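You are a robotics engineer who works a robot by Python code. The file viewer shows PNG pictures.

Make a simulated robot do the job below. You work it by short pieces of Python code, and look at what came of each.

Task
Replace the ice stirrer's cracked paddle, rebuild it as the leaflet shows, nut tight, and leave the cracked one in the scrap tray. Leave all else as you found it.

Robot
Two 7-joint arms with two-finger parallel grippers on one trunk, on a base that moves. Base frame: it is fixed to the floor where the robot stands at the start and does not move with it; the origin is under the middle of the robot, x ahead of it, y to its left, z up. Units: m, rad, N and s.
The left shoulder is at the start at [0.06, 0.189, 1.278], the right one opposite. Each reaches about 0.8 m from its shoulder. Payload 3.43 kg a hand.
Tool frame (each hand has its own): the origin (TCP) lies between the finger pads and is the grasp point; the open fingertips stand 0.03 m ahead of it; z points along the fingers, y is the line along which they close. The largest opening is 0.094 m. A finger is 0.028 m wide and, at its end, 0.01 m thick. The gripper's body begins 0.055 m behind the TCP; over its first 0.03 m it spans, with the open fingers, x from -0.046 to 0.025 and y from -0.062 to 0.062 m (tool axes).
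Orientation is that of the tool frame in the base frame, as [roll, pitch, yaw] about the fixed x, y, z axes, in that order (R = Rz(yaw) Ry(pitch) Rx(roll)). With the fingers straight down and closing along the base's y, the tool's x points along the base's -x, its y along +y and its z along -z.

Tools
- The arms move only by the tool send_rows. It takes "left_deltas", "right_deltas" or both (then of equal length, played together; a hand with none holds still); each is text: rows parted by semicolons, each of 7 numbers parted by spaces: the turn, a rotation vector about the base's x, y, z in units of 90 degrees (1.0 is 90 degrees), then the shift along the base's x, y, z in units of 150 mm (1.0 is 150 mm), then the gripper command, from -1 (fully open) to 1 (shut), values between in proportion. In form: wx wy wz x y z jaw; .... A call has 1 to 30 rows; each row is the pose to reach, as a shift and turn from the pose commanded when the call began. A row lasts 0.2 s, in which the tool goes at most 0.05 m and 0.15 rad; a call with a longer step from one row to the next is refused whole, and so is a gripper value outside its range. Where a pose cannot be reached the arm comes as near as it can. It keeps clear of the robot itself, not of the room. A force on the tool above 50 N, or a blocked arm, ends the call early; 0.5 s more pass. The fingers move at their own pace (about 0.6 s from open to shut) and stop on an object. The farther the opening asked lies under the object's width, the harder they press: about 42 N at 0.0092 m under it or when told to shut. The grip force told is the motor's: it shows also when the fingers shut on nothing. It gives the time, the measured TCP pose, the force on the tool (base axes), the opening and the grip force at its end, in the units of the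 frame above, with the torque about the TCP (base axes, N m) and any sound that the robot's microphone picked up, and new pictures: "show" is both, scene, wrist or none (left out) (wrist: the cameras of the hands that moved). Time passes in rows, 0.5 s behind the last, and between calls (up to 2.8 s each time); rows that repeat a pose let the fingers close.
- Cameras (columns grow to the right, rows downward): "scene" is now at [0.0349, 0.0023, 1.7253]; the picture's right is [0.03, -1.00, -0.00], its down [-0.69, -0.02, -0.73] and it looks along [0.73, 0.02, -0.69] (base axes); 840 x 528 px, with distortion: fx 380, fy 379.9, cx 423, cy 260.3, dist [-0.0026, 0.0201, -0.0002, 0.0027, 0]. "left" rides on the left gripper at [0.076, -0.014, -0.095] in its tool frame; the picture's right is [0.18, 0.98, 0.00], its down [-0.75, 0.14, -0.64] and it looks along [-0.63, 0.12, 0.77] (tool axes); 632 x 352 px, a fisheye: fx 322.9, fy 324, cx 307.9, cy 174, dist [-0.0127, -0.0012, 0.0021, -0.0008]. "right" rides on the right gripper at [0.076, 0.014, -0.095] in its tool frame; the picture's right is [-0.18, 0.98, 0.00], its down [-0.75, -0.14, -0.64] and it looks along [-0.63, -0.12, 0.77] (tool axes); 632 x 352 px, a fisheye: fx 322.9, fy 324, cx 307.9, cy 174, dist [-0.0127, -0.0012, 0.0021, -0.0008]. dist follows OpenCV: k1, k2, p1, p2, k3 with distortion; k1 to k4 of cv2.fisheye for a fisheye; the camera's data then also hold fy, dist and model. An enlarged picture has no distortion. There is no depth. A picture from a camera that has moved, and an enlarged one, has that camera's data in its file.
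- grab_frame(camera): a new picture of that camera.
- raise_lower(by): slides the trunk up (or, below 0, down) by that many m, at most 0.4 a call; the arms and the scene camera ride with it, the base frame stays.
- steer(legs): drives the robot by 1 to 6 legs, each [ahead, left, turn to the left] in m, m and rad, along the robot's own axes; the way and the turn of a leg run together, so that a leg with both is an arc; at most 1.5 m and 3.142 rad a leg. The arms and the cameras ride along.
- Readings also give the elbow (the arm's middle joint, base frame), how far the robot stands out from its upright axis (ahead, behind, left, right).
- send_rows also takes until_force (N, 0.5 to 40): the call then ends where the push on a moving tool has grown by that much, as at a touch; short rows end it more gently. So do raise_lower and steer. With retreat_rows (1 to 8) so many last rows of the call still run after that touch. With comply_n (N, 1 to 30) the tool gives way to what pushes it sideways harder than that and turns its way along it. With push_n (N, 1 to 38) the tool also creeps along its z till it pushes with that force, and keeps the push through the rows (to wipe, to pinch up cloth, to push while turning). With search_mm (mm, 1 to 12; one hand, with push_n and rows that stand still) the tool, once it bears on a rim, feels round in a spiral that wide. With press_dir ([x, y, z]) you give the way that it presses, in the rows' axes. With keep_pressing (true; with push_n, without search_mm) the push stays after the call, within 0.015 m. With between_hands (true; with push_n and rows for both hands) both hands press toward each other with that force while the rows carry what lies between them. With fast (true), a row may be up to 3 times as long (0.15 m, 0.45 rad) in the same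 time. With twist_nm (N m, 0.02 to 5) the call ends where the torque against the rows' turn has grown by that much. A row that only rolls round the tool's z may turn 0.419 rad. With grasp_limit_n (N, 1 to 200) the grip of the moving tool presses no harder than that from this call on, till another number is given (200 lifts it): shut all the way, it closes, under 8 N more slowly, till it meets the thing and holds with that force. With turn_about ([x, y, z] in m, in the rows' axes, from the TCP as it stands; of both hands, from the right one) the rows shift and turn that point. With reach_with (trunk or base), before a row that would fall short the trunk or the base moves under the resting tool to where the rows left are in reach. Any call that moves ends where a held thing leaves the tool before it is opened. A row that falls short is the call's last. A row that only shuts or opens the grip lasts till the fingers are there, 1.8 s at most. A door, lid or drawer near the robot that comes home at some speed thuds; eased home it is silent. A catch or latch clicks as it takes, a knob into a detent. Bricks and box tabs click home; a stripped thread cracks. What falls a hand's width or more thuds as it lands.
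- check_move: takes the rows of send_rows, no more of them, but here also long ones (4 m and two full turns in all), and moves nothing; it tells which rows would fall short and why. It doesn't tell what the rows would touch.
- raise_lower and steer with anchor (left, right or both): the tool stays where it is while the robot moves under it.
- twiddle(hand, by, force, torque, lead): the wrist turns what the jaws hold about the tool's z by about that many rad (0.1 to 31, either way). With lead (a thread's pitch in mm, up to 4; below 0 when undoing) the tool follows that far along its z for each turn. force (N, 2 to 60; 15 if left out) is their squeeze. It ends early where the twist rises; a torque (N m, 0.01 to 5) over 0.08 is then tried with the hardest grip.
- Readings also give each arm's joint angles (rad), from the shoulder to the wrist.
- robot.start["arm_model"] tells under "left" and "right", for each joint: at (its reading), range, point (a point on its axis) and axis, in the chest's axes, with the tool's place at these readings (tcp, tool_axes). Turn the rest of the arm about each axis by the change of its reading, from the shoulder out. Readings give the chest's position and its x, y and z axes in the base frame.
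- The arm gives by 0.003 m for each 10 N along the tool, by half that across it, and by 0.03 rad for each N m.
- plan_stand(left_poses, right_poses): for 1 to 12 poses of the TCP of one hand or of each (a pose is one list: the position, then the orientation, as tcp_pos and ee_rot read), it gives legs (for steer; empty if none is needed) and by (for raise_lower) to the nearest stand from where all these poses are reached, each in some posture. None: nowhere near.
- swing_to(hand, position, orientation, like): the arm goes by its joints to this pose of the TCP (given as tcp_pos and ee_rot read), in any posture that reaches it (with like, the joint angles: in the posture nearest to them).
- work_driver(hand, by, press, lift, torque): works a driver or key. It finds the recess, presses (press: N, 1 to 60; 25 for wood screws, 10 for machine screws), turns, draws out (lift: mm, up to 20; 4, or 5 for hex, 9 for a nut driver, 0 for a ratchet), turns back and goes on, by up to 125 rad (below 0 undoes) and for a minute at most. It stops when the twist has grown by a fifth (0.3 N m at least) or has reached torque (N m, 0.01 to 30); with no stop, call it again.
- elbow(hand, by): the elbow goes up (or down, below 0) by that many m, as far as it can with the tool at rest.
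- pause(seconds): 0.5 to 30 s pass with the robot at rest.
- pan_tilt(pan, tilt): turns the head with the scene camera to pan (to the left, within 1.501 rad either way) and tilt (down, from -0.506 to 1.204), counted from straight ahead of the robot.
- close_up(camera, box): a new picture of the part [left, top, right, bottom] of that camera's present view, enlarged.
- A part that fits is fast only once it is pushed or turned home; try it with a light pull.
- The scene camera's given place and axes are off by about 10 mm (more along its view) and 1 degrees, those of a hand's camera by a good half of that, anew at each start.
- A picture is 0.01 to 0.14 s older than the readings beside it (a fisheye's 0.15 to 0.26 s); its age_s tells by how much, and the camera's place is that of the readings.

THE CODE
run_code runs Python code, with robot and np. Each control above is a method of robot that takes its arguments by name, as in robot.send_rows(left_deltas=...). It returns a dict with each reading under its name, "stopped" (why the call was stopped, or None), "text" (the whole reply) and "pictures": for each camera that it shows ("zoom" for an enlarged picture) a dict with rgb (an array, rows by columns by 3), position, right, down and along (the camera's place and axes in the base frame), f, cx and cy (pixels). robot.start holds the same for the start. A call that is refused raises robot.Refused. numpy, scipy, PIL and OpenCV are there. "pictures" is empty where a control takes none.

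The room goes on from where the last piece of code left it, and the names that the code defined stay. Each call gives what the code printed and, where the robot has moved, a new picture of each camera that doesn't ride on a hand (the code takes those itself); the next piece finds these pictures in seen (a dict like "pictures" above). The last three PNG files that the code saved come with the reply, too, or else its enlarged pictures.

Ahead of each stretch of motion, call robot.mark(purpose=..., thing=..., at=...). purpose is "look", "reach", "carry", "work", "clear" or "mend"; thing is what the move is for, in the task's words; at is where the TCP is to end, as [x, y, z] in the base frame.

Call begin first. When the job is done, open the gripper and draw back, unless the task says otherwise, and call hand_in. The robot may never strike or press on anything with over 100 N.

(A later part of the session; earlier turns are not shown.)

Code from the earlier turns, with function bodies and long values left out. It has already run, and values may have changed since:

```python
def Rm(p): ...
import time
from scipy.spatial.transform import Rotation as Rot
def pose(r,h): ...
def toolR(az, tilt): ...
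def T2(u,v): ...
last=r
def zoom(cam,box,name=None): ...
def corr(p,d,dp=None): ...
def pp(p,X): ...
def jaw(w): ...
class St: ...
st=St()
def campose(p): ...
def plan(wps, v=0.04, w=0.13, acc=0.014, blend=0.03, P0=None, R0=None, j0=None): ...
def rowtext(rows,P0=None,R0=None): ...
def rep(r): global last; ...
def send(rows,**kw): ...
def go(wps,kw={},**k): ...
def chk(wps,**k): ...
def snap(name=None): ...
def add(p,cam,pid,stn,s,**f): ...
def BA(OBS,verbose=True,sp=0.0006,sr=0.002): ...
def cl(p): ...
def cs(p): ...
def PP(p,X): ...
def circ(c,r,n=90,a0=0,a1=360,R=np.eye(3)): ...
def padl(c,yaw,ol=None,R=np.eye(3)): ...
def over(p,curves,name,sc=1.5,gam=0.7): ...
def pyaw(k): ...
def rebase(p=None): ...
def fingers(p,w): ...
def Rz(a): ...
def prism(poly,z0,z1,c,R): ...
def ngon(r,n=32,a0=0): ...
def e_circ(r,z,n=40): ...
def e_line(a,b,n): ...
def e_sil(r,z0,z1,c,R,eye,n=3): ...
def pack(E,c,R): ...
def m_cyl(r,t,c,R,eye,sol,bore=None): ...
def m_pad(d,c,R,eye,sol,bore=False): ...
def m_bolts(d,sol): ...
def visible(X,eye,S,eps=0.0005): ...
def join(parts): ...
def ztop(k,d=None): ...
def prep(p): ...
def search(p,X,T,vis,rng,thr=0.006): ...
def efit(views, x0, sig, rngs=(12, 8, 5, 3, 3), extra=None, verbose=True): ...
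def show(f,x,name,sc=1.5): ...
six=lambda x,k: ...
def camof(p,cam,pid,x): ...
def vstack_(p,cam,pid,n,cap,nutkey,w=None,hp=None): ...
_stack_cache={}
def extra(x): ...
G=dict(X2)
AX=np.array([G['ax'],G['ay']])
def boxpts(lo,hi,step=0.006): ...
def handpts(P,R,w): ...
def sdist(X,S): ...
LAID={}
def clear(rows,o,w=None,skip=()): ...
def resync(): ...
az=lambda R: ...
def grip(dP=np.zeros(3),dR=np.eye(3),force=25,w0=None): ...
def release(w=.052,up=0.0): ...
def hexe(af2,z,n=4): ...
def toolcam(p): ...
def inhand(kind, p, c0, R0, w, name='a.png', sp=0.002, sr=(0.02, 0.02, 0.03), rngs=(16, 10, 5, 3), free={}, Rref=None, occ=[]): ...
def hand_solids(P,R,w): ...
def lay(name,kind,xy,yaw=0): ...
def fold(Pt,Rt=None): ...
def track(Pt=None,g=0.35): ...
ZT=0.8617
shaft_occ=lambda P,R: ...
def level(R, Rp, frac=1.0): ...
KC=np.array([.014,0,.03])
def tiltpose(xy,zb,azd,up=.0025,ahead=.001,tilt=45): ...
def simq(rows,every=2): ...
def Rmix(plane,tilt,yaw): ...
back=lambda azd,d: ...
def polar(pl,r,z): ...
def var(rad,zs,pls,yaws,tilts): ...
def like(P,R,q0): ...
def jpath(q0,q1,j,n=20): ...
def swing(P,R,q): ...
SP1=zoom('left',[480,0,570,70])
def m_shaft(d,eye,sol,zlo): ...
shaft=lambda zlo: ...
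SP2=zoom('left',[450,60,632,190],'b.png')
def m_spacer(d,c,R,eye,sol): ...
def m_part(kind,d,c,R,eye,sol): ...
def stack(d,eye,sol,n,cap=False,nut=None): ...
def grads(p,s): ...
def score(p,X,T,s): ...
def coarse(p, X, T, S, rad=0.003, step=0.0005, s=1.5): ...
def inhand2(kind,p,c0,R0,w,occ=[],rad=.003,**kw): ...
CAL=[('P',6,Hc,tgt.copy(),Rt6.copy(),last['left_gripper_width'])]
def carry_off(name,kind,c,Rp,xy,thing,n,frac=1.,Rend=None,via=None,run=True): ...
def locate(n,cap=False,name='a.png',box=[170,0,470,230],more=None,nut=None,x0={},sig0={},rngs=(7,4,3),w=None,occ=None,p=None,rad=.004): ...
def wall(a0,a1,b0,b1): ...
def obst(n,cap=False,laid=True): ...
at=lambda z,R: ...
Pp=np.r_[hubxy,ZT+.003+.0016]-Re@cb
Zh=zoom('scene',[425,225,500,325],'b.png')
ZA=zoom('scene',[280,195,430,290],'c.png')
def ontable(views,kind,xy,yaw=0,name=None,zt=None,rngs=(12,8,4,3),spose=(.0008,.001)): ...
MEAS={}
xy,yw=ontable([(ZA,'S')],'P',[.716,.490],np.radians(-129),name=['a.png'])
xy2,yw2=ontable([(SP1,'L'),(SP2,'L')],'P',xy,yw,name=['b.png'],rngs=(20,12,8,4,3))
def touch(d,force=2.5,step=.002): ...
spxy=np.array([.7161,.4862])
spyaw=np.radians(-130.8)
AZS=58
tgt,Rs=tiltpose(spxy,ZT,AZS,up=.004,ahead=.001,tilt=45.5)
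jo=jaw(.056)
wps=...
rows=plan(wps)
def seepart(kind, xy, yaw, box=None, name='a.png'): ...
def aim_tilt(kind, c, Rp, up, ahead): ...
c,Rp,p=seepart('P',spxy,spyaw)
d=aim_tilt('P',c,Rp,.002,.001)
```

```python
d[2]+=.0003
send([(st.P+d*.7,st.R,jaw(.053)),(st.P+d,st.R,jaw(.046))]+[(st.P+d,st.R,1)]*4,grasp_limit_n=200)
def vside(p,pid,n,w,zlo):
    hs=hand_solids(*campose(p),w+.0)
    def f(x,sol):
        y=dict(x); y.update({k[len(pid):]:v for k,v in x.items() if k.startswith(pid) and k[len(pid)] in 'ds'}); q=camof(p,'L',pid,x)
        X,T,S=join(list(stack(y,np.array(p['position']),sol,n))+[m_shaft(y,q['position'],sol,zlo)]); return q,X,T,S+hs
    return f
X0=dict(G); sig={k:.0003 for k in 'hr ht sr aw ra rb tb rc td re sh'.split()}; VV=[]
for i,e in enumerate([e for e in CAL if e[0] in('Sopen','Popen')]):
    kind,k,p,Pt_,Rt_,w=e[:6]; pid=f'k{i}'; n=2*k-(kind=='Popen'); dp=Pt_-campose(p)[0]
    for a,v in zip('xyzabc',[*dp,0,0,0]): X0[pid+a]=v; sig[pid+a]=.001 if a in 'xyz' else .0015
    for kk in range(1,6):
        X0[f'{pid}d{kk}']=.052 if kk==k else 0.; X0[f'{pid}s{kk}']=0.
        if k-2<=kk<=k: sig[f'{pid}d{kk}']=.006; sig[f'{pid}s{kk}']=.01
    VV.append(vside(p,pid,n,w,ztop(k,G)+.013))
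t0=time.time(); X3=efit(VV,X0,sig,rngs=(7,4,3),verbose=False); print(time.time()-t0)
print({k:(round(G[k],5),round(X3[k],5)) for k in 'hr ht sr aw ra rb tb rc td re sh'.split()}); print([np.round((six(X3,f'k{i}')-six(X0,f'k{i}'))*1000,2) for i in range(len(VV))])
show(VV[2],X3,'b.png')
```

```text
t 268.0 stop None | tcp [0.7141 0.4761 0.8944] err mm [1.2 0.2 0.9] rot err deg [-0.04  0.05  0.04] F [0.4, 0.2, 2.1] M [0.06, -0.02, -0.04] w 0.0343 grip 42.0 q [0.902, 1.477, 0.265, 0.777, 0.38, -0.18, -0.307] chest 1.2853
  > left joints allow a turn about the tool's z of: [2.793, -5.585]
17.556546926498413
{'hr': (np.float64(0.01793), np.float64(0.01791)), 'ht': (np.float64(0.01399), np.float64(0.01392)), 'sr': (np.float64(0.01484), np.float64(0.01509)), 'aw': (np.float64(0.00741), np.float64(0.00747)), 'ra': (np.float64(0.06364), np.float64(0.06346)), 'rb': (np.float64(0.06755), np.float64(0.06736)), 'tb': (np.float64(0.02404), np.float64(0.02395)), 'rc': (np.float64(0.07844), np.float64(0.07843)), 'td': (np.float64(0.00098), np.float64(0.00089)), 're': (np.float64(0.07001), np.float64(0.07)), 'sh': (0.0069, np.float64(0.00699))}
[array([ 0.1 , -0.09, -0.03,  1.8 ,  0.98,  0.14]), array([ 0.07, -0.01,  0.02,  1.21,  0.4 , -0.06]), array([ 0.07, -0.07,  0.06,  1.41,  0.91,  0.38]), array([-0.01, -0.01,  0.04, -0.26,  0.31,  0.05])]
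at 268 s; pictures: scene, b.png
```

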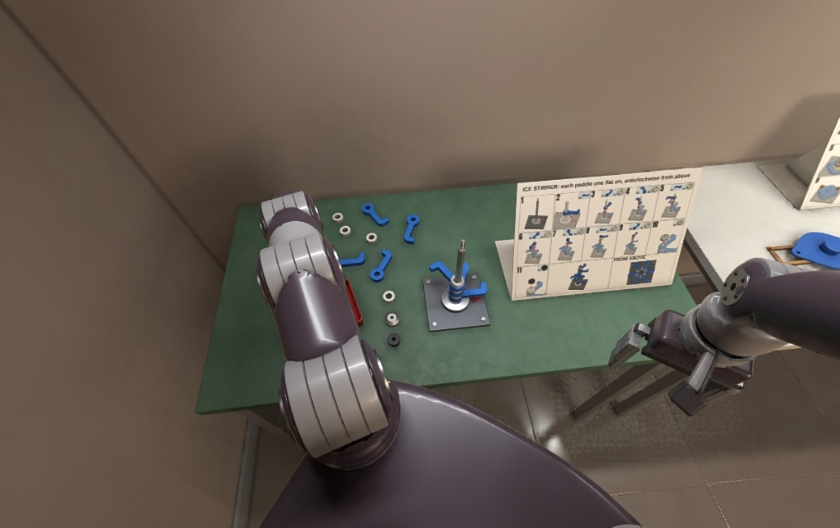

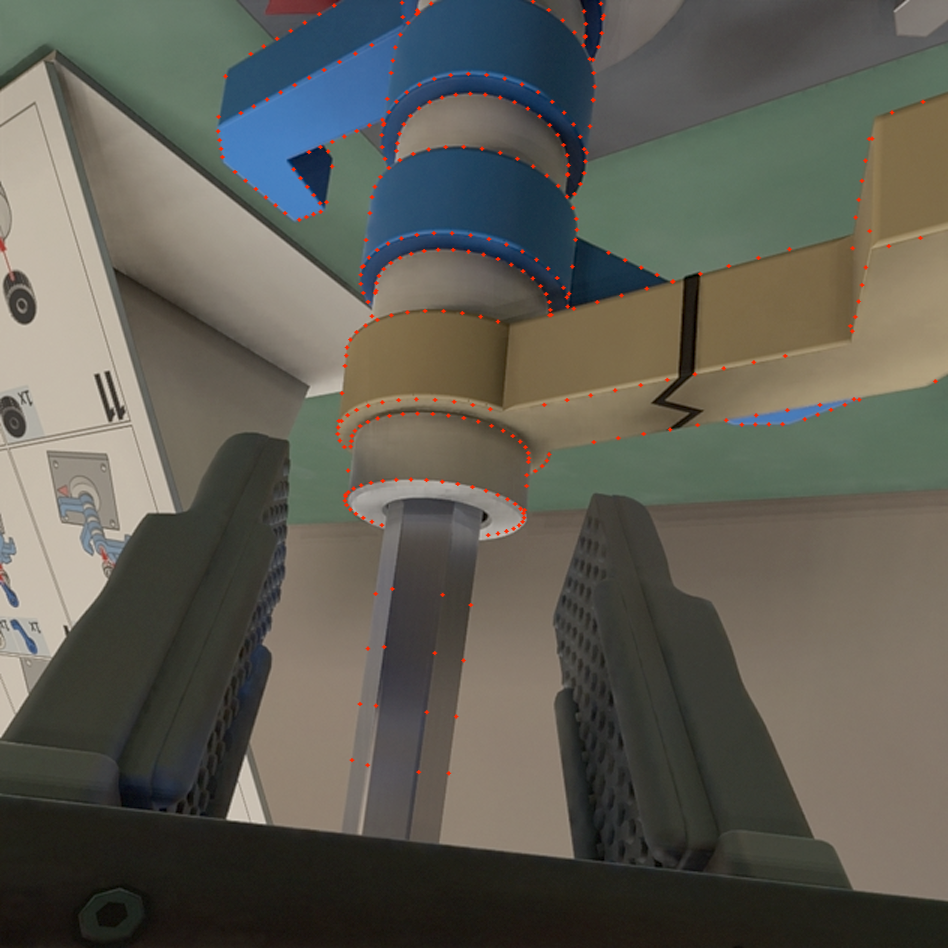

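```python
G.update(sr=.0150,sb=.0086,sh=.007,ra=.0635,rb=.0674,aw=.00745,sc=.0007); _stack_cache.clear()
for k in range(1,9): G[f'd{k}']=0.; G[f's{k}']=0.
G['d3']=.052
Hc=zoom('left',[190,0,430,200]); c,Rp,x=inhand2('P',Hc,c-st.R.T@d,Rp,last['left_gripper_width'],name='a.png',sr=(.01,.01,.03))
print('level now deg',np.degrees(np.arccos((st.R@Rp)[2,2])))
def over_shaft(c,Rp,zb,t,yaw):
    R=Rz(yaw)@Rp.T; return np.r_[AX,zb+t]-R@c,R
Ph,Rh=over_shaft(c,Rp,1.1184+.006,.014,pyaw(4)); print(Ph,az(Rh),np.degrees(np.arccos(-Rh[2,2])))
del LAID['P4']
azh=az(Rh); a0=az(st.R); mid=lambda f:Rz(np.radians((azh-a0)*f))@st.R
wps=[(st.P+[0,0,.05],st.R,1,.025),([.69,.33,1.06],mid(.35),1),([.68,.13,1.165],mid(.78),1),(Ph+[0,0,.02],Rh,1),(Ph,Rh,1,.01)]
rows=plan(wps); clear(rows,obst(6,False),w=.035); chk(wps); qs=simq(rows,4)
def partclear(rows,kind,c,Rp,o):
    best={}
    for i,(P,R,j) in enumerate(rows):
        X=m_part(kind,G,P+R@c,R@Rp,np.array([0,0,2.]),False)[0]
        for b,S in o.items():
            d_=sdist(X,S)
            if d_<best.get(b,(9,))[0]: best[b]=(d_,i)
    print('part clear mm:',{b:(round(d_*1000),i) for b,(d_,i) in best.items() if d_<.03})
partclear(rows,'P',c,Rp,obst(6,False))
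```

```text
coarse mm [ 2.04  0.61 -0.53]
edges [111] med px 0.53 {'hx': (np.float64(-0.0), 0.0001), 'hy': (np.float64(-0.0007), 0.0001), 'hz': (np.float64(-0.0001), 0.0002), 'ha': (np.float64(0.0051), 0.0038), 'hb': (np.float64(-0.0008), 0.0014), 'hc': (np.float64(-0.0127), 0.0017)}
in tool [ 0.0084 -0.0001  0.0204] rot vs expected deg [ 0.29 -0.05 -0.73]
level now deg 0.3880180702664631
[ 0.7113 -0.0161  1.1587] -43.98873446368832 45.64330286548928
clear mm: {'finger-shaft': (10, 21), 'finger-table': (10, 0)}
22 rows: every row is in reach
0 [ 0.9   1.44  0.28  0.8   0.37 -0.19 -0.3 ] step 0.04 0.0 0.0
4 [ 0.92  0.99  0.44  1.27 -0.35 -0.36  0.21] step 0.26 0.0 0.0
8 [ 0.94  0.62  0.42  1.77 -0.99 -0.57  0.39] step 0.13 0.0 0.0
12 [ 0.85  0.38  0.34  2.07 -1.48 -0.69  0.51] step 0.12 0.0 0.0
16 [ 0.55  0.27  0.3   2.18 -1.62 -0.73  0.57] step 0.09 0.0 0.0
20 [ 0.42  0.29  0.32  2.16 -1.58 -0.72  0.52] step 0.04 0.0 0.0
21 [ 0.42  0.31  0.33  2.15 -1.56 -0.72  0.5 ] step 0.03 0.0 0.0
part clear mm: {'shaft': (9, 21)}
at 268 s; pictures: scene, a.png
```

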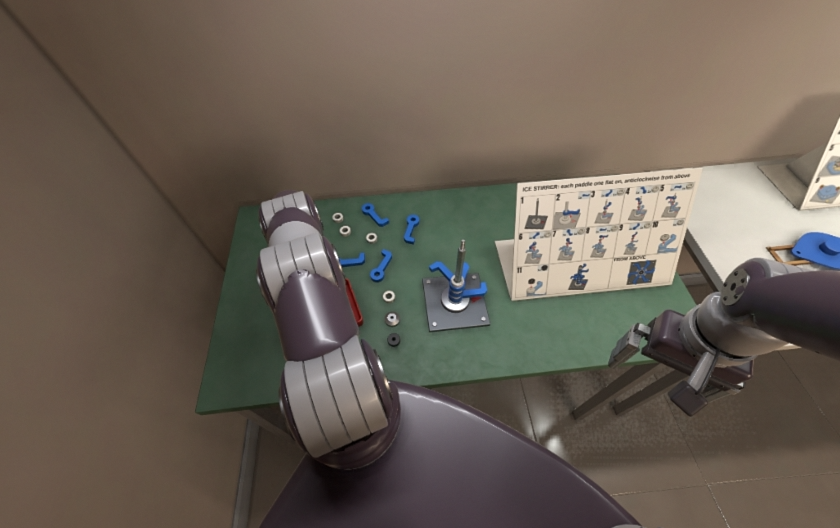

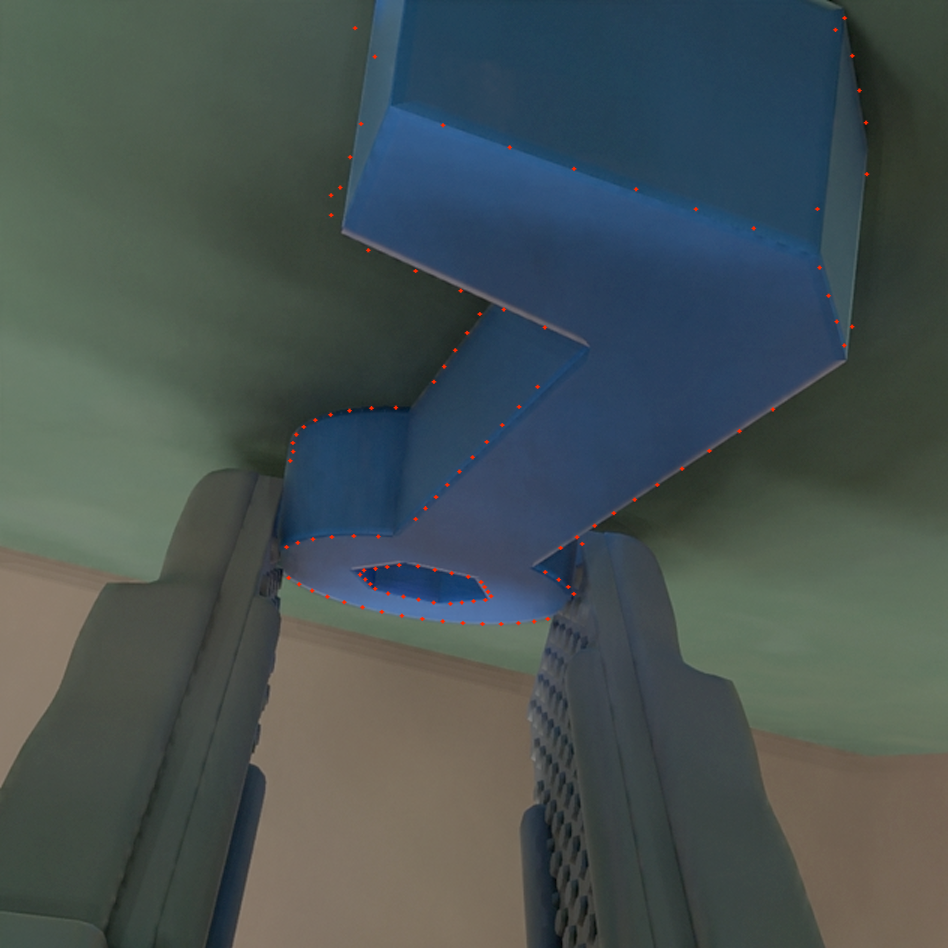

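```python
def inhand3(kind,p,c0,R0,w,occ=[],name='a.png',rad=.002,yaws=(-3,-1.5,0,1.5,3),sr=(.01,.015,.03)):
    import io,contextlib
    q=toolcam(p); hs=hand_solids(np.zeros(3),np.eye(3),w)+occ; res=[]
    for yw in (yaws if kind=='P' else (0,)):
        with contextlib.redirect_stdout(io.StringIO()):
            c,R,x=inhand2(kind,p,c0,R0@Rz(np.radians(yw)),w,occ=occ,rad=rad,name=None,sr=sr,rngs=(10,6,4,3) if kind=='P' else (3,2.5,2))
        X,T,S=m_part(kind,G,c,R,q['position'],True); v=visible(X,q['position'],S+hs); res.append((score(q,X[v],T[v],1.0),c,R))
    res.sort(key=lambda a:-a[0]); 
    for s_,c,R in res: print(round(s_,1),c,np.round(np.degrees(Rot.from_matrix(R0.T@R).as_rotvec()),2))
    _,c,R=res[0]
    if name: show(lambda x,sol:(q,*(lambda X,T,S:(X,T,S+hs))(*m_part(kind,G,c,R,q['position'],True))),{},name)
    return c,R
c,Rp=inhand3('P',Hc,c,Rp,last['left_gripper_width'])
```

```text
93.5 [ 0.0078 -0.0006  0.0214] [-0.26  0.19 -0.98]
93.3 [ 0.0078 -0.0006  0.0214] [-0.27  0.19 -0.96]
93.1 [ 0.0079 -0.0006  0.0213] [-0.13  0.19 -0.95]
75.9 [ 0.0083 -0.0006  0.0205] [-0.08 -0.17 -1.51]
53.6 [ 0.0081 -0.0006  0.0208] [-0.21  0.09  1.9 ]
at 268 s; pictures: a.png
```

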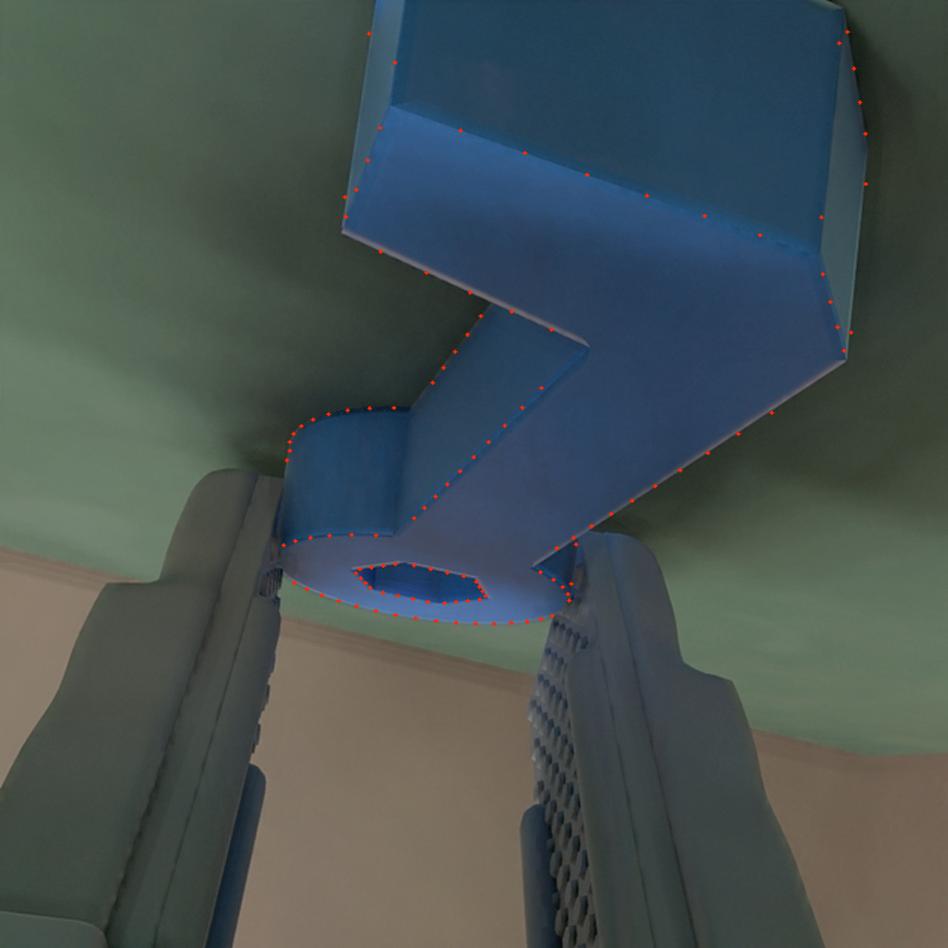

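```python
Ph,Rh=over_shaft(c,Rp,1.1184+.006,.014,pyaw(4)); azh=az(Rh)
wps=[(st.P+[0,0,.05],st.R,1,.025),([.69,.33,1.06],mid(.35),1),([.68,.13,1.165],mid(.78),1),(Ph+[0,0,.022],Rh,1),(Ph,Rh,1,.01)]
rows=plan(wps); partclear(rows,'P',c,Rp,obst(6,False))
robot.mark(purpose='carry',thing='spare paddle',at=list(over_shaft(c,Rp,ztop(4,G)-.014,.014,pyaw(4))[0])); send(rows); print(track(g=0)-st.P)
Hw=zoom('left',[190,0,430,200],'a.png'); Zh=zoom('scene',[425,205,505,300],'b.png')
```

```text
part clear mm: {'shaft': (9, 21)}
t 273.0 stop None | tcp [ 0.7106 -0.0147  1.1609] err mm [-0.3  0.3  1.9] rot err deg [-0.27  0.13  0.  ] F [-0.3, -0.2, -0.6] M [0.0, 0.02, -0.01] w 0.0343 grip 42.2 q [0.422, 0.229, 0.44, 2.091, -1.587, -0.721, 0.552] chest 1.2843
  > left joints allow a turn about the tool's z of: [3.84, -2.443]
[-0.0009 -0.0002  0.002 ]
at 273 s; pictures: scene, a.png, b.png
```

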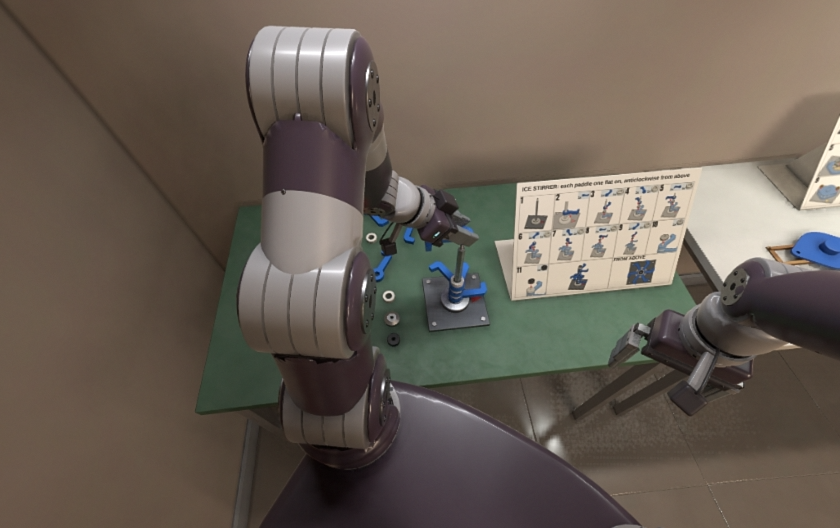

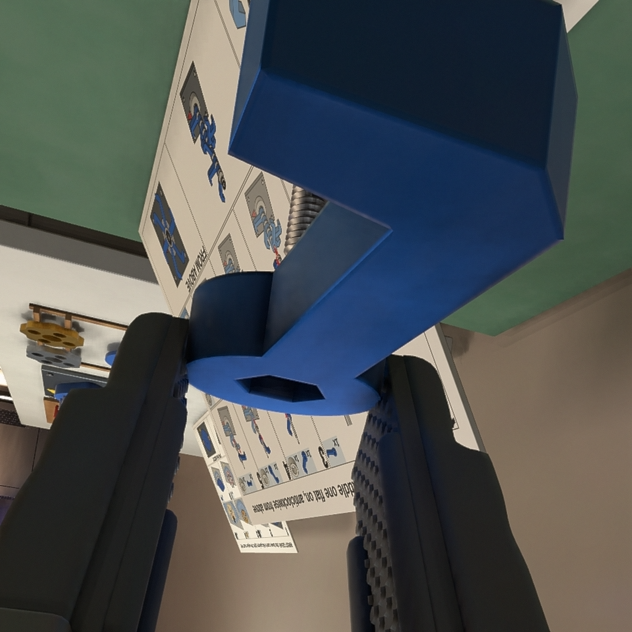

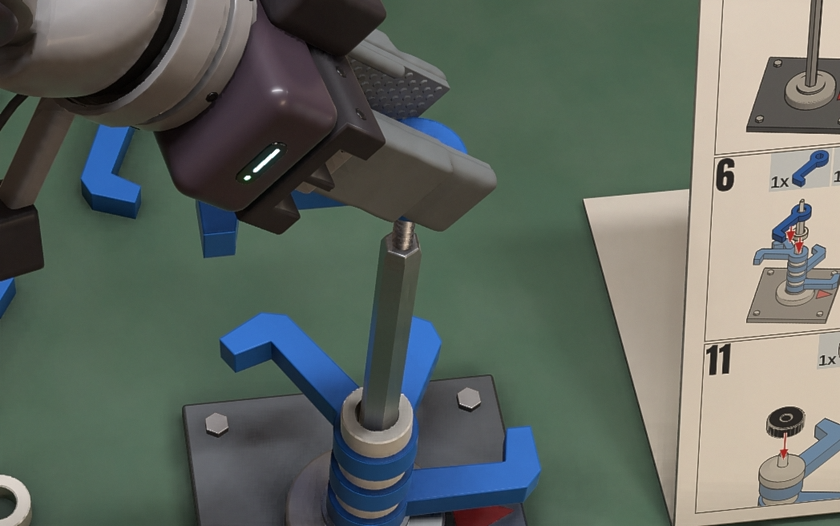

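```python
def hand_full(P,R,w):
    S=hand_solids(P,R,w)
    S+=[prism([(-.027,-.066),(.027,-.066),(.027,.066),(-.027,.066)],-.115,-.054,P,R),prism([(-.049,-.024),(0,-.024),(0,.024),(-.049,.024)],-.11,-.055,P,R),prism(ngon(.052,12),-.26,-.105,P,R),
        prism([(.06,-.032),(.11,-.032),(.11,.008),(.06,.008)],-.13,-.08,P,R),prism([(0,-.02),(.09,-.02),(.09,.008),(0,.008)],-.135,-.1,P,R)]
    return S
def m_bolts(d,eye,sol):
    out=[]
    for a in(1,3,5,7):
        an=d['yaw']+a*np.pi/4; out.append((*pack([e_circ(.0045,0,12)],np.array([d['ax']+.0846*np.cos(an),d['ay']+.0846*np.sin(an),d.get('zb',.876)]),np.eye(3)),[]))
    return out
def align(kind,c,Rp,n,ph,psn=None,names=('a.png','b.png'),cap=False,zlo=None,rngs=(9,6,4,3),occ_s=[],sp=.001):
    # true tool pose while it holds a part over the shaft, from the hand camera and the head camera
    w=last['left_gripper_width']; P0,R0=campose(ph); P0=(P0+pose(last,'left')[0]+st.P)/3; zlo=zlo or ztop((n+1)//2,G)+(.013 if n%2==0 else .001)
    def tool(x): d=six(x,'t'); return P0+d[:3],Rot.from_rotvec(d[3:]).as_matrix()@R0
    q0=toolcam(ph)
    def held(x,eye,sol):
        P,R=tool(x); return m_part(kind,x,P+R@c,R@Rp,eye,sol)
    def fh(x,sol):
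        P,R=tool(x); q=dict(q0); q['position']=P+R@q0['position']; q['right'],q['down'],q['along']=(R@Rm(q0)).T
        X,T,S=join(list(stack(x,P0+R0@q0['position'],sol,n,cap))+([m_shaft(x,q['position'],sol,zlo)]))
        if sol: S=S+held(x,q['position'],True)[2]+hand_solids(P,R,w)
        return q,X,T,S
    def fs(x,sol):
        q=camof(psn,'S','v',x); X,T,S=join(list(stack(x,np.array(psn['position']),sol,n,cap))+[m_shaft(x,q['position'],sol,zlo),held(x,q['position'],sol)])
        return q,X,T,(S+hand_full(*tool(x),w)+occ_s if sol else [])
    x={**G,**{k+a:0. for k in 'tv' for a in 'xyzabc'}}; sig={'t'+a:(sp if a in 'xyz' else .0015) for a in 'xyzabc'}; V_=[fh]
    if psn is not None:
        sig.update({'v'+a:(.0015 if a in 'xyz' else .001) for a in 'xyzabc'}); V_.append(fs)
        q=cs(psn); X,T,S=join(list(stack(x,np.array(psn['position']),True,n,cap))+[m_shaft(x,q['position'],True,zlo)])
        x['vx'],x['vy'],x['vz']=-coarse(q,X,T,S+hand_full(P0,R0,w)+occ_s,rad=.003,step=.0006)
    x=efit(V_,x,sig,rngs=rngs)
    for f,nm in zip(V_,names):
        if nm: show(f,x,nm)
    P,R=tool(x); cw=P+R@c; Rw=R@Rp
    print('tool minus cmd mm',np.round((P-st.P)*1000,2),'| part top',cw,'off axis mm',np.round((cw[:2]-AX)*1000,2),'tilt deg',np.round(np.degrees(Rw[:2,2]),2),'yaw',round(np.degrees(np.arctan2(Rw[1,0],Rw[0,0])),2))
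    return P,R
c,Rp=inhand3('P',Hw,c,Rp,last['left_gripper_width'],name=None,yaws=(-1,0,1),rad=.001)
Pt,Rt=align('P',c,Rp,6,Hw,Zh); print(np.degrees(pyaw(4)))
```

```text
102.4 [ 0.0078 -0.0006  0.0216] [-0.03  0.05 -0.05]
100.8 [ 0.0078 -0.0006  0.0215] [-0.11  0.01  0.06]
99.5 [ 0.0076 -0.0006  0.022 ] [ 0.13  0.16 -0.27]
edges [6, 380] med px 0.46 {'tx': (np.float64(-0.0), 0.0006), 'ty': (np.float64(-0.0006), 0.0005), 'tz': (np.float64(0.0006), 0.0006), 'ta': (np.float64(-0.0001), 0.0015), 'tb': (np.float64(-0.0006), 0.0004), 'tc': (np.float64(-0.0), 0.0015), 'vx': (np.float64(0.0012), 0.0008), 'vy': (np.float64(0.0002), 0.0007), 'vz': (np.float64(-0.0033), 0.0011), 'va': (np.float64(-0.0004), 0.0007), 'vb': (np.float64(-0.0004), 0.0008), 'vc': (np.float64(0.0003), 0.0009)}
tool minus cmd mm [-0.6  -0.76  1.89] | part top [ 0.7172 -0.023   1.1402] off axis mm [-0.47 -0.95] tilt deg [-0.05  0.2 ] yaw 126.66
126.68847622829374
at 273 s; pictures: a.png, b.png
```

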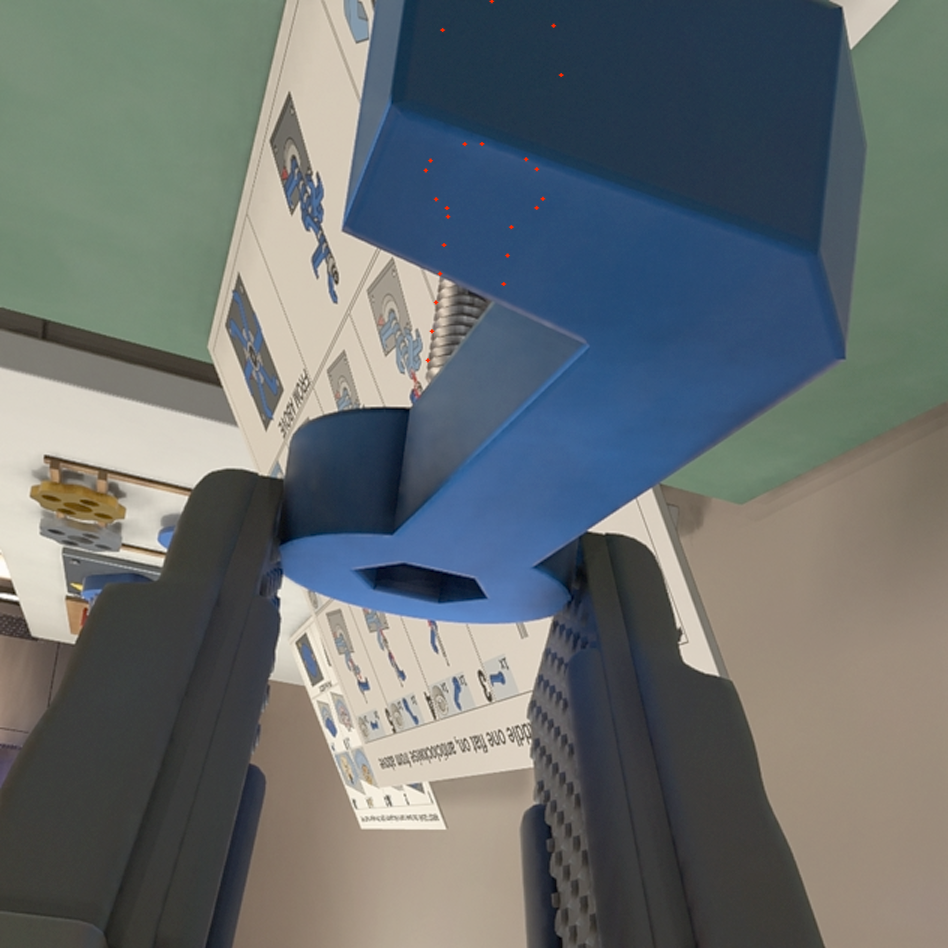

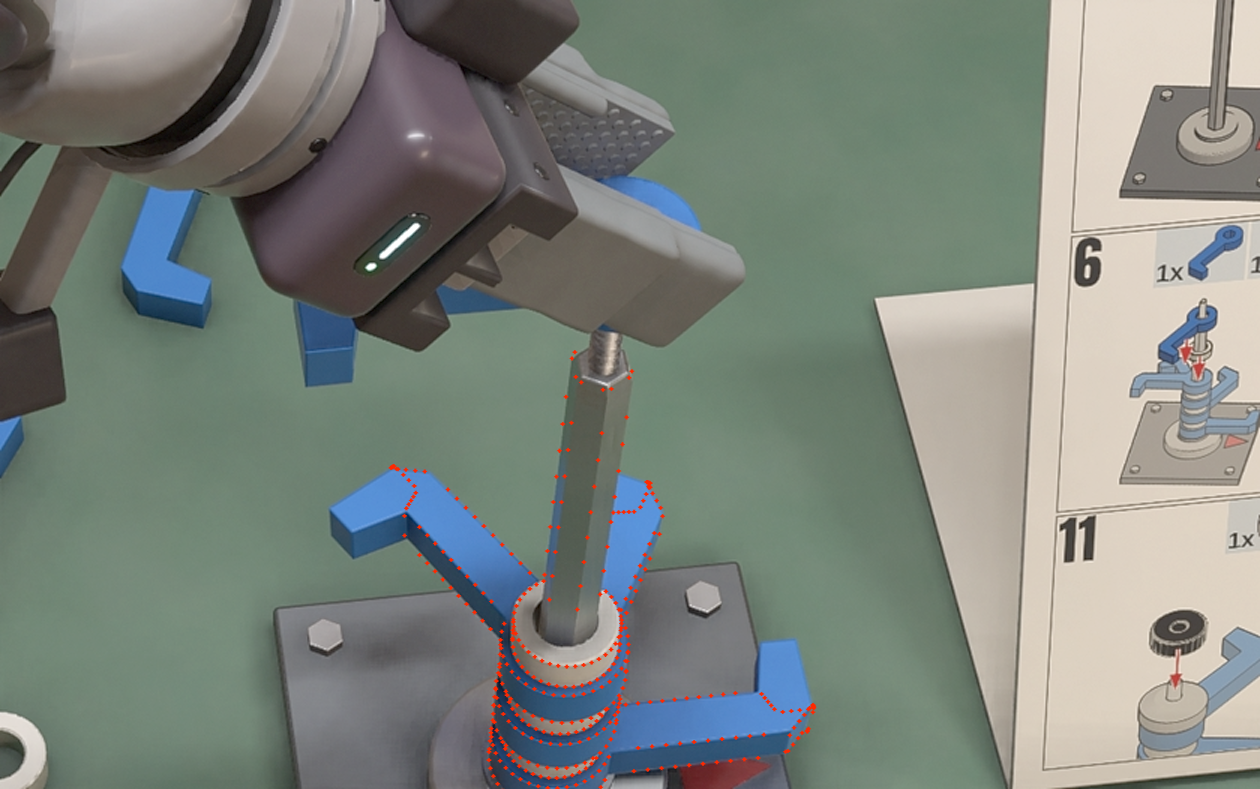

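```python
def align(kind,c,Rp,n,ph,psn=None,names=('a.png','b.png'),cap=False,zlo=None,rngs=(9,6,4,3),occ_s=[],sp=.001):
    w=last['left_gripper_width']; P0,R0=campose(ph); P0=(P0+pose(last,'left')[0]+st.P)/3; zlo=zlo or ztop((n+1)//2,G)+(.013 if n%2==0 else .001)
    def tool(x): d=six(x,'T'); return P0+d[:3],Rot.from_rotvec(d[3:]).as_matrix()@R0
    q0=toolcam(ph)
    def held(x,eye,sol):
        P,R=tool(x); return m_part(kind,x,P+R@c,R@Rp,eye,sol)
    def fh(x,sol):
        P,R=tool(x); q=dict(q0); q['position']=P+R@q0['position']; q['right'],q['down'],q['along']=(R@Rm(q0)).T
        X,T,S=join(list(stack(x,P0+R0@q0['position'],sol,n,cap))+([m_shaft(x,q['position'],sol,zlo)]))
        if sol: S=S+held(x,q['position'],True)[2]+hand_solids(P,R,w)
        return q,X,T,S
    def fs(x,sol):
        q=camof(psn,'S','v',x); X,T,S=join(list(stack(x,np.array(psn['position']),sol,n,cap))+[m_shaft(x,q['position'],sol,zlo),held(x,q['position'],sol)])
        return q,X,T,(S+hand_full(*tool(x),w)+occ_s if sol else [])
    x={**G,**{k+a:0. for k in 'Tv' for a in 'xyzabc'}}; sig={'T'+a:(sp if a in 'xyz' else .0015) for a in 'xyzabc'}; V_=[fh]
    if psn is not None:
        sig.update({'v'+a:(.0015 if a in 'xyz' else .001) for a in 'xyzabc'}); V_.append(fs)
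        q=cs(psn); X,T,S=join(list(stack(x,np.array(psn['position']),True,n,cap))+[m_shaft(x,q['position'],True,zlo)])
        x['vx'],x['vy'],x['vz']=-coarse(q,X,T,S+hand_full(P0,R0,w)+occ_s,rad=.003,step=.0006)
    x=efit(V_,x,sig,rngs=rngs)
    for f,nm in zip(V_,names):
        if nm: show(f,x,nm)
    P,R=tool(x); cw=P+R@c; Rw=R@Rp
    print('tool minus cmd mm',np.round((P-st.P)*1000,2),'| part top',cw,'off axis mm',np.round((cw[:2]-AX)*1000,2),'tilt deg',np.round(np.degrees(Rw[:2,2]),2),'yaw',round(np.degrees(np.arctan2(Rw[1,0],Rw[0,0])),2))
    return P,R
_stack_cache.clear()
Pt,Rt=align('P',c,Rp,6,Hw,Zh,rngs=(12,9,6,4,3))
```

```text
edges [3, 411] med px 0.38 {'Tx': (np.float64(0.0005), 0.0004), 'Ty': (np.float64(-0.001), 0.0004), 'Tz': (np.float64(0.0004), 0.0006), 'Ta': (np.float64(-0.0001), 0.0015), 'Tb': (np.float64(0.0), 0.0015), 'Tc': (np.float64(-0.0), 0.0015), 'vx': (np.float64(0.0004), 0.0008), 'vy': (np.float64(-0.0001), 0.0007), 'vz': (np.float64(-0.002), 0.0009), 'va': (np.float64(-0.0004), 0.0007), 'vb': (np.float64(-0.0005), 0.0008), 'vc': (np.float64(0.0005), 0.0008)}
tool minus cmd mm [-0.13 -1.14  1.76] | part top [ 0.7177 -0.0234  1.14  ] off axis mm [-0.02 -1.32] tilt deg [-0.01  0.19] yaw 126.66
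at 273 s; pictures: a.png, b.png
```

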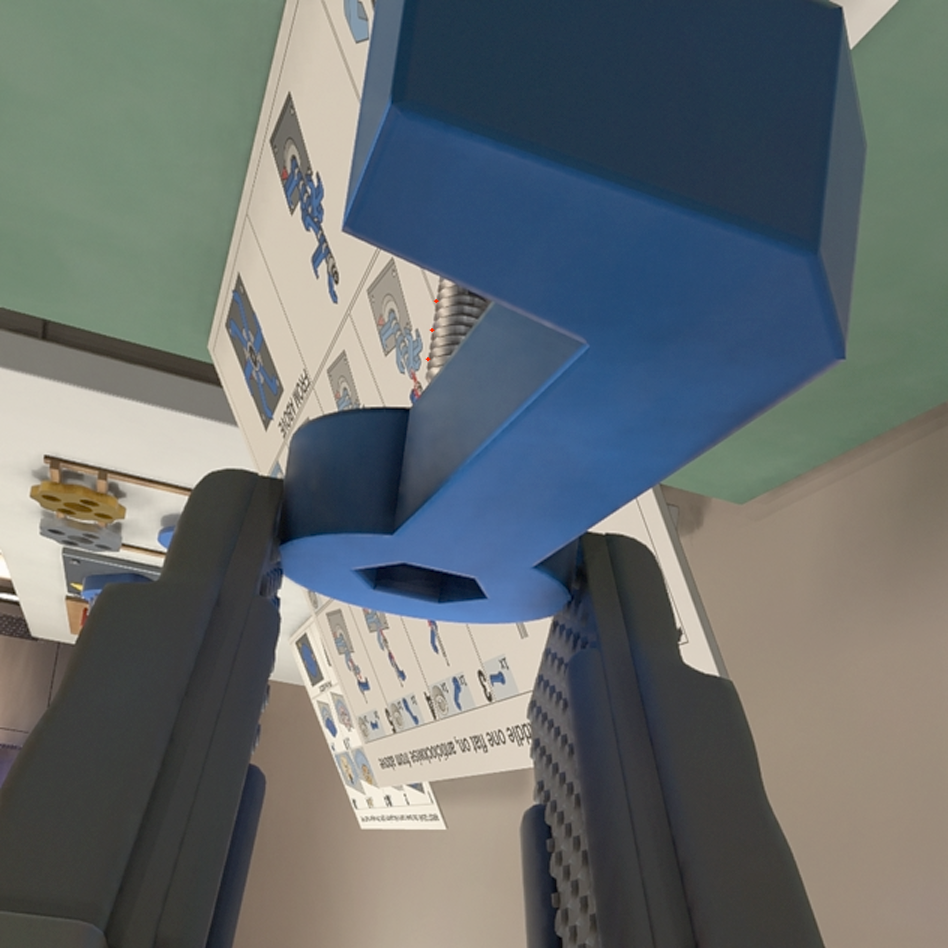

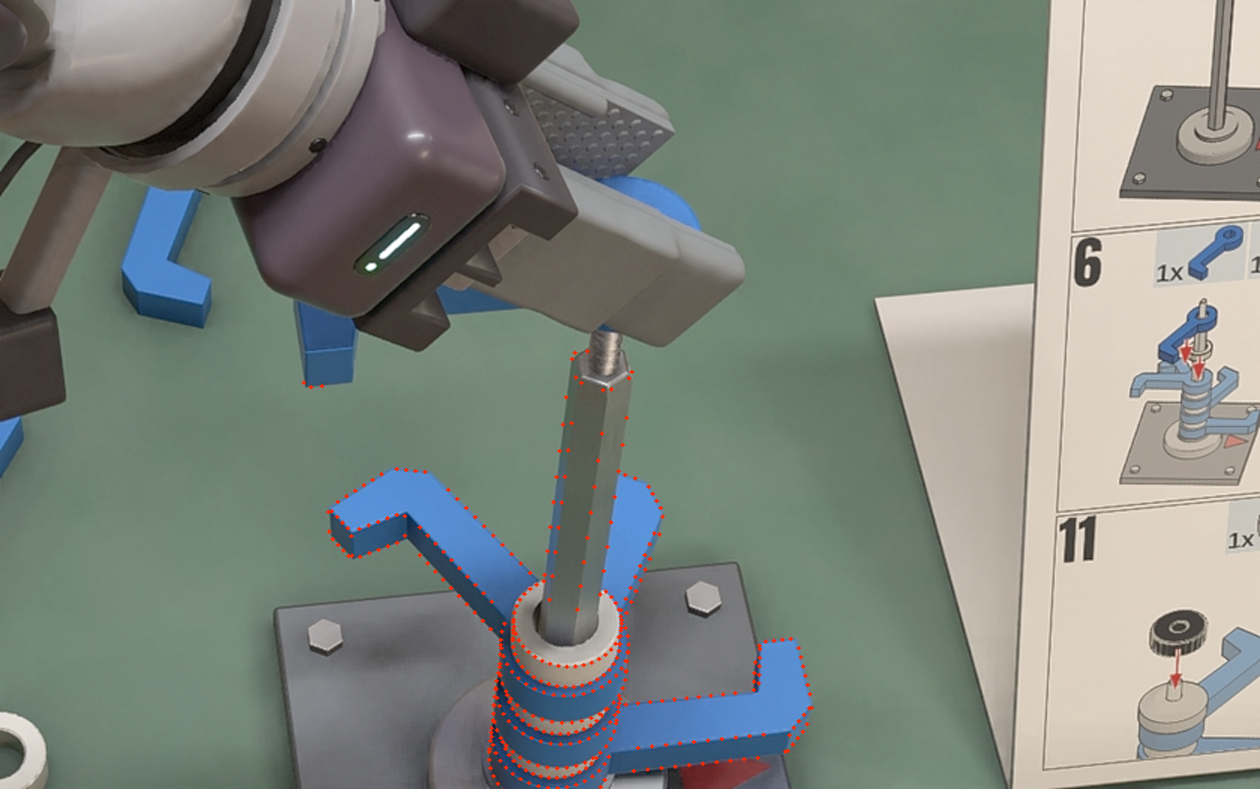

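```python
def lower(dxy,dz,force=6,dR=None,c=None,step=.005):
    P0=st.P.copy(); R0=st.R.copy(); R1=R0 if dR is None else dR@R0; dd=np.r_[dxy,0]+(R0@c-R1@c if dR is not None else 0); n=int(np.ceil(dz/step)); 
    rows=[(P0+dd*min(1,k/2)+[0,0,-dz*k/n],R1,st.j) for k in range(1,n+1)]
    r=send(rows,until_force=force)
    if r['stopped']: st.P=np.r_[(P0+dd)[:2],track(g=0)[2]]; st.R=R1
    return r
st.P=st.P+(Pt-st.P)*.8
r=lower(AX-(Pt+Rt@c)[:2]-[0,.0001],.056)
Pm_=track(g=0); print('part bottom z',(Pm_+st.R@c)[2]-.014)
Hw=zoom('left',[190,0,430,200],'a.png'); Zh=zoom('scene',[425,205,505,300],'b.png')
```

```text
t 275.7 stop None | tcp [ 0.7104 -0.0138  1.1037] err mm [-0.4  0.9 -0.7] rot err deg [-0.39  0.17 -0.06] F [-1.9, -2.5, 1.0] M [-0.05, 0.01, -0.03] w 0.0341 grip 41.9 q [0.429, 0.347, 0.571, 1.995, -1.424, -0.737, 0.325] chest 1.2843
  > left joints allow a turn about the tool's z of: [3.84, -2.793]
part bottom z 1.0692460485519584
at 276 s; pictures: scene, a.png, b.png
```

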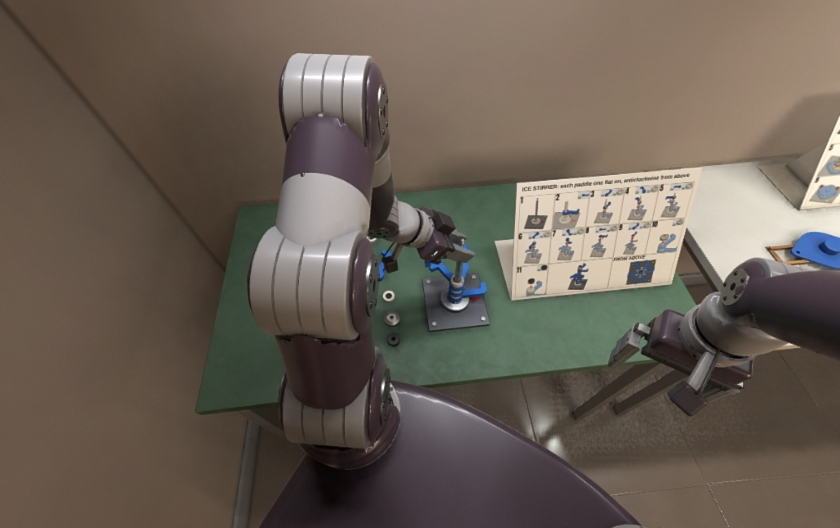

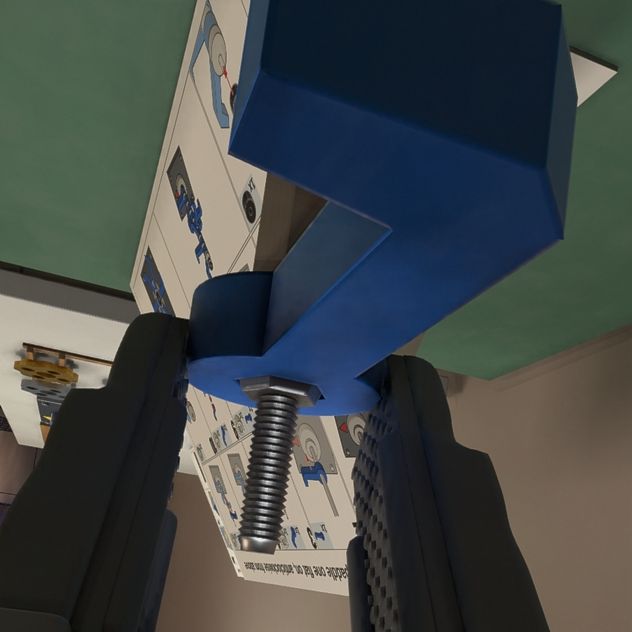

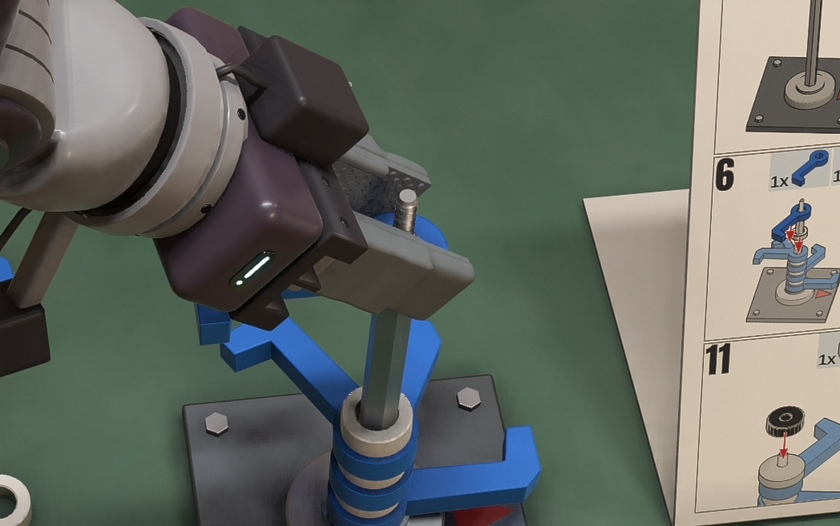

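```python
def seat(kind,c,Rp,zseat,ease=None,force=4):
    t=dict(P=.014,S=.012)[kind]; F=np.array(last['left_force'][:2]); nf=np.linalg.norm(F)
    dxy=ease if ease is not None else (F*.00015+F/nf*.0003 if nf>1.5 else np.zeros(2))
    zb=(st.P+st.R@c)[2]-t; P1=st.P+np.r_[dxy,-.01]; P2=st.P+np.r_[dxy,zseat+.006-zb]
    r=go([(P1,st.R,st.j,.012),(P2,st.R,st.j,.02)],blend=.01) if P2[2]<P1[2]-.002 else last
    if r['stopped']: return r
    r=touch(.012,force,step=.003); print('part bottom z',(st.P+st.R@c)[2]-t,'seat',zseat); return r
r=seat('P',c,Rp,ztop(4,G)-.014+.0005)
Hw=zoom('left',[190,0,430,200],'a.png'); Zh=zoom('scene',[425,225,505,320],'b.png')
```

```text
t 277.4 stop None | tcp [ 0.7102 -0.0144  1.009 ] err mm [-0.1  0.9 -0.5] rot err deg [-0.13  0.16  0.2 ] F [0.0, 2.9, 0.2] M [0.06, -0.01, 0.01] w 0.0341 grip 42.4 q [0.422, 0.586, 0.74, 1.782, -1.21, -0.78, 0.044] chest 1.2852
  > left joints allow a turn about the tool's z of: [3.491, -3.142]
t 278.7 stop stopped in row 4 (left hand): the force on the tool changed by as much as was asked; the commanded pose now lies on the row's line, as far along as the tool got | tcp [ 0.7107 -0.0149  1.0021] err mm [0. 0. 0.] rot err deg [0. 0. 0.] F [-0.7, -0.8, -0.1] M [0.03, 0.01, -0.01] w 0.0342 grip 41.9 q [0.426, 0.607, 0.744, 1.765, -1.21, -0.784, 0.037] chest 1.2852
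  > left joints allow a turn about the tool's z of: [3.491, -3.142]
  > stopped in row 4 (left hand): the force on the tool changed by as much as was asked; the commanded pose now lies on the row's line, as far along as the tool got
part bottom z 0.9678182624270146 seat 0.9687997293326179
at 279 s; pictures: scene, a.png, b.png
```

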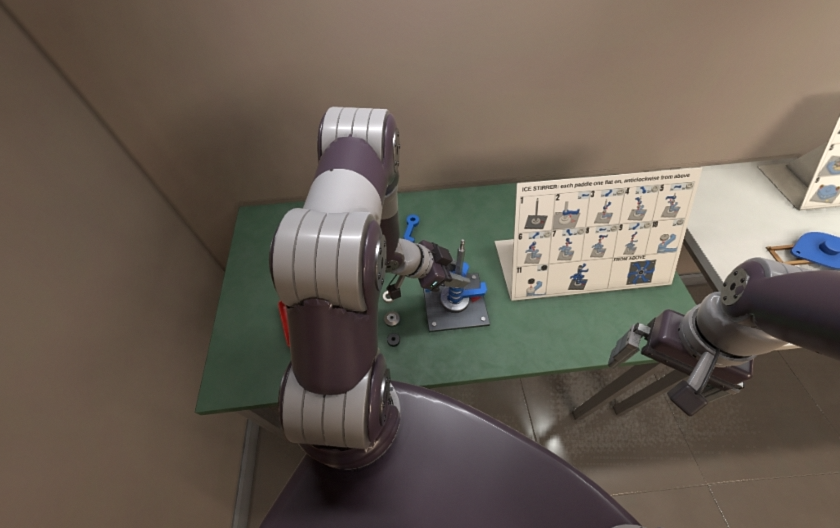

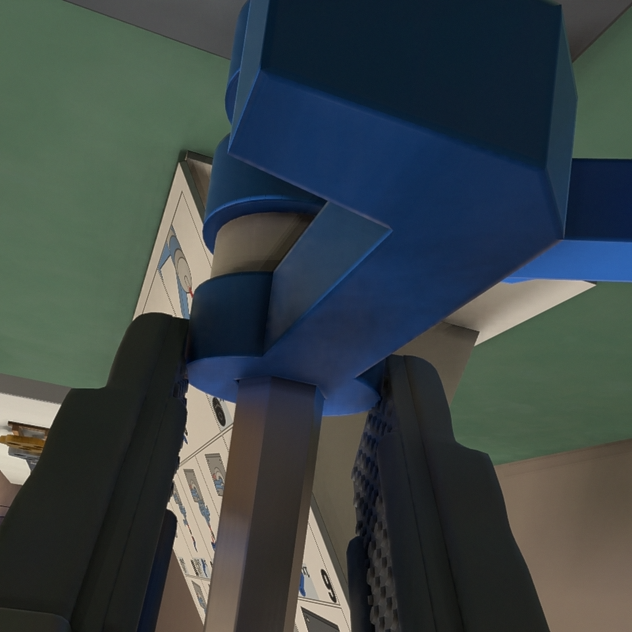

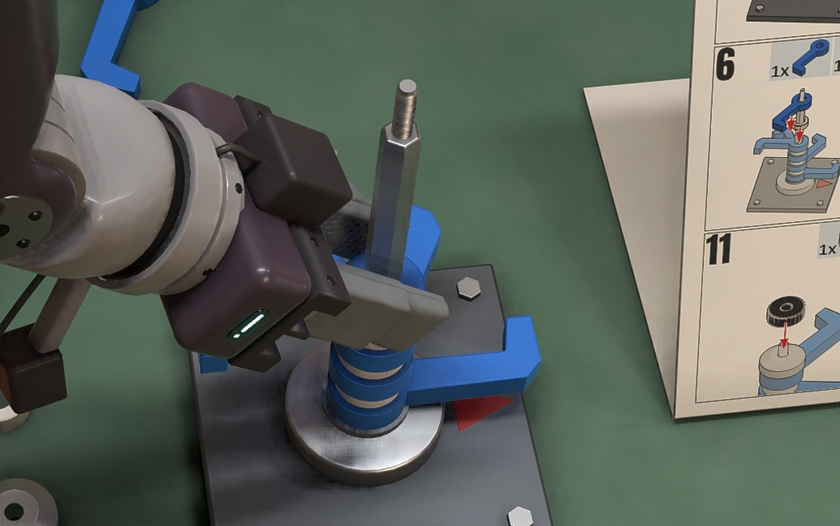

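```python
def leave(w):
    a=az(st.R); P=st.P.copy(); return [(P+back(a,.012)+[0,0,.025],st.R,jaw(w),.02),(P+back(a,.05)+[0,0,.06],st.R,jaw(w))]
def placed_xy(k):
    return (LAID[k]['xy']*.6+MEAS[k][0]*.4)
robot.mark(purpose='clear',thing='spare paddle',at=list(st.P)); release(.054,up=0); G['d4']=.052
Pt,Rt,x,p=locate(7,False,more=shaft(ztop(4,G)),sig0=dict(d4=.015,s4=.02,d3=.005,s3=.01),box=[150,0,470,230],name='b.png'); st.P=st.P+.6*(Pt-st.P)
xy=placed_xy('S4'); tgt,Rg=tiltpose(xy,ZT,33,up=.0045,ahead=.0015,tilt=45.5); jo=jaw(.048)
wps=leave(.054)+[([*T2(.04,.13),1.05],toolR(-12,45.5),jo),([*T2(.17,.19),.99],toolR(27,45.5),jo),(tgt+[0,0,.035],Rg,jo),(tgt,Rg,jo,.012)]
rows=plan(wps); clear(rows,obst(7,False)); chk(wps)
```

```text
t 279.7 stop None | tcp [ 0.7113 -0.016   1.0023] err mm [ 1.  -0.7 -0.2] rot err deg [-0.03 -0.17  0.04] F [-0.7, 0.0, 0.2] M [-0.03, 0.04, 0.03] w 0.0542 grip 0.0 q [0.421, 0.606, 0.749, 1.763, -1.197, -0.787, 0.026] chest 1.2852
  > left joints allow a turn about the tool's z of: [3.491, -3.142]
edges [226] med px 0.54 {'qx': (np.float64(0.0018), 0.0002), 'qy': (np.float64(-0.0016), 0.0002), 'qz': (np.float64(0.0014), 0.0002), 'qa': (np.float64(0.0006), 0.0012), 'qb': (np.float64(-0.0003), 0.0011), 'qc': (np.float64(0.0005), 0.0014), 'd4': (np.float64(0.0553), 0.0023), 's4': (np.float64(-0.0054), 0.0018), 'd3': (np.float64(0.0405), 0.0034), 's3': (np.float64(-0.0211), 0.007)}
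true tcp [ 0.7118 -0.0164  1.0031] minus cmd mm [ 1.51 -1.09  0.53] deg [-0.07 -0.2   0.14]
clear mm: {'finger-stack': (9, 0), 'finger-shaft': (18, 0), 'finger-P8': (14, 19), 'finger-P7': (21, 19), 'finger-P6': (22, 18), 'finger-S5': (18, 19), 'finger-S4': (7, 19), 'finger-table': (4, 19), 'body-shaft': (11, 0), 'cam-P8': (17, 19)}
20 rows: every row is in reach
at 280 s; pictures: scene, b.png
```

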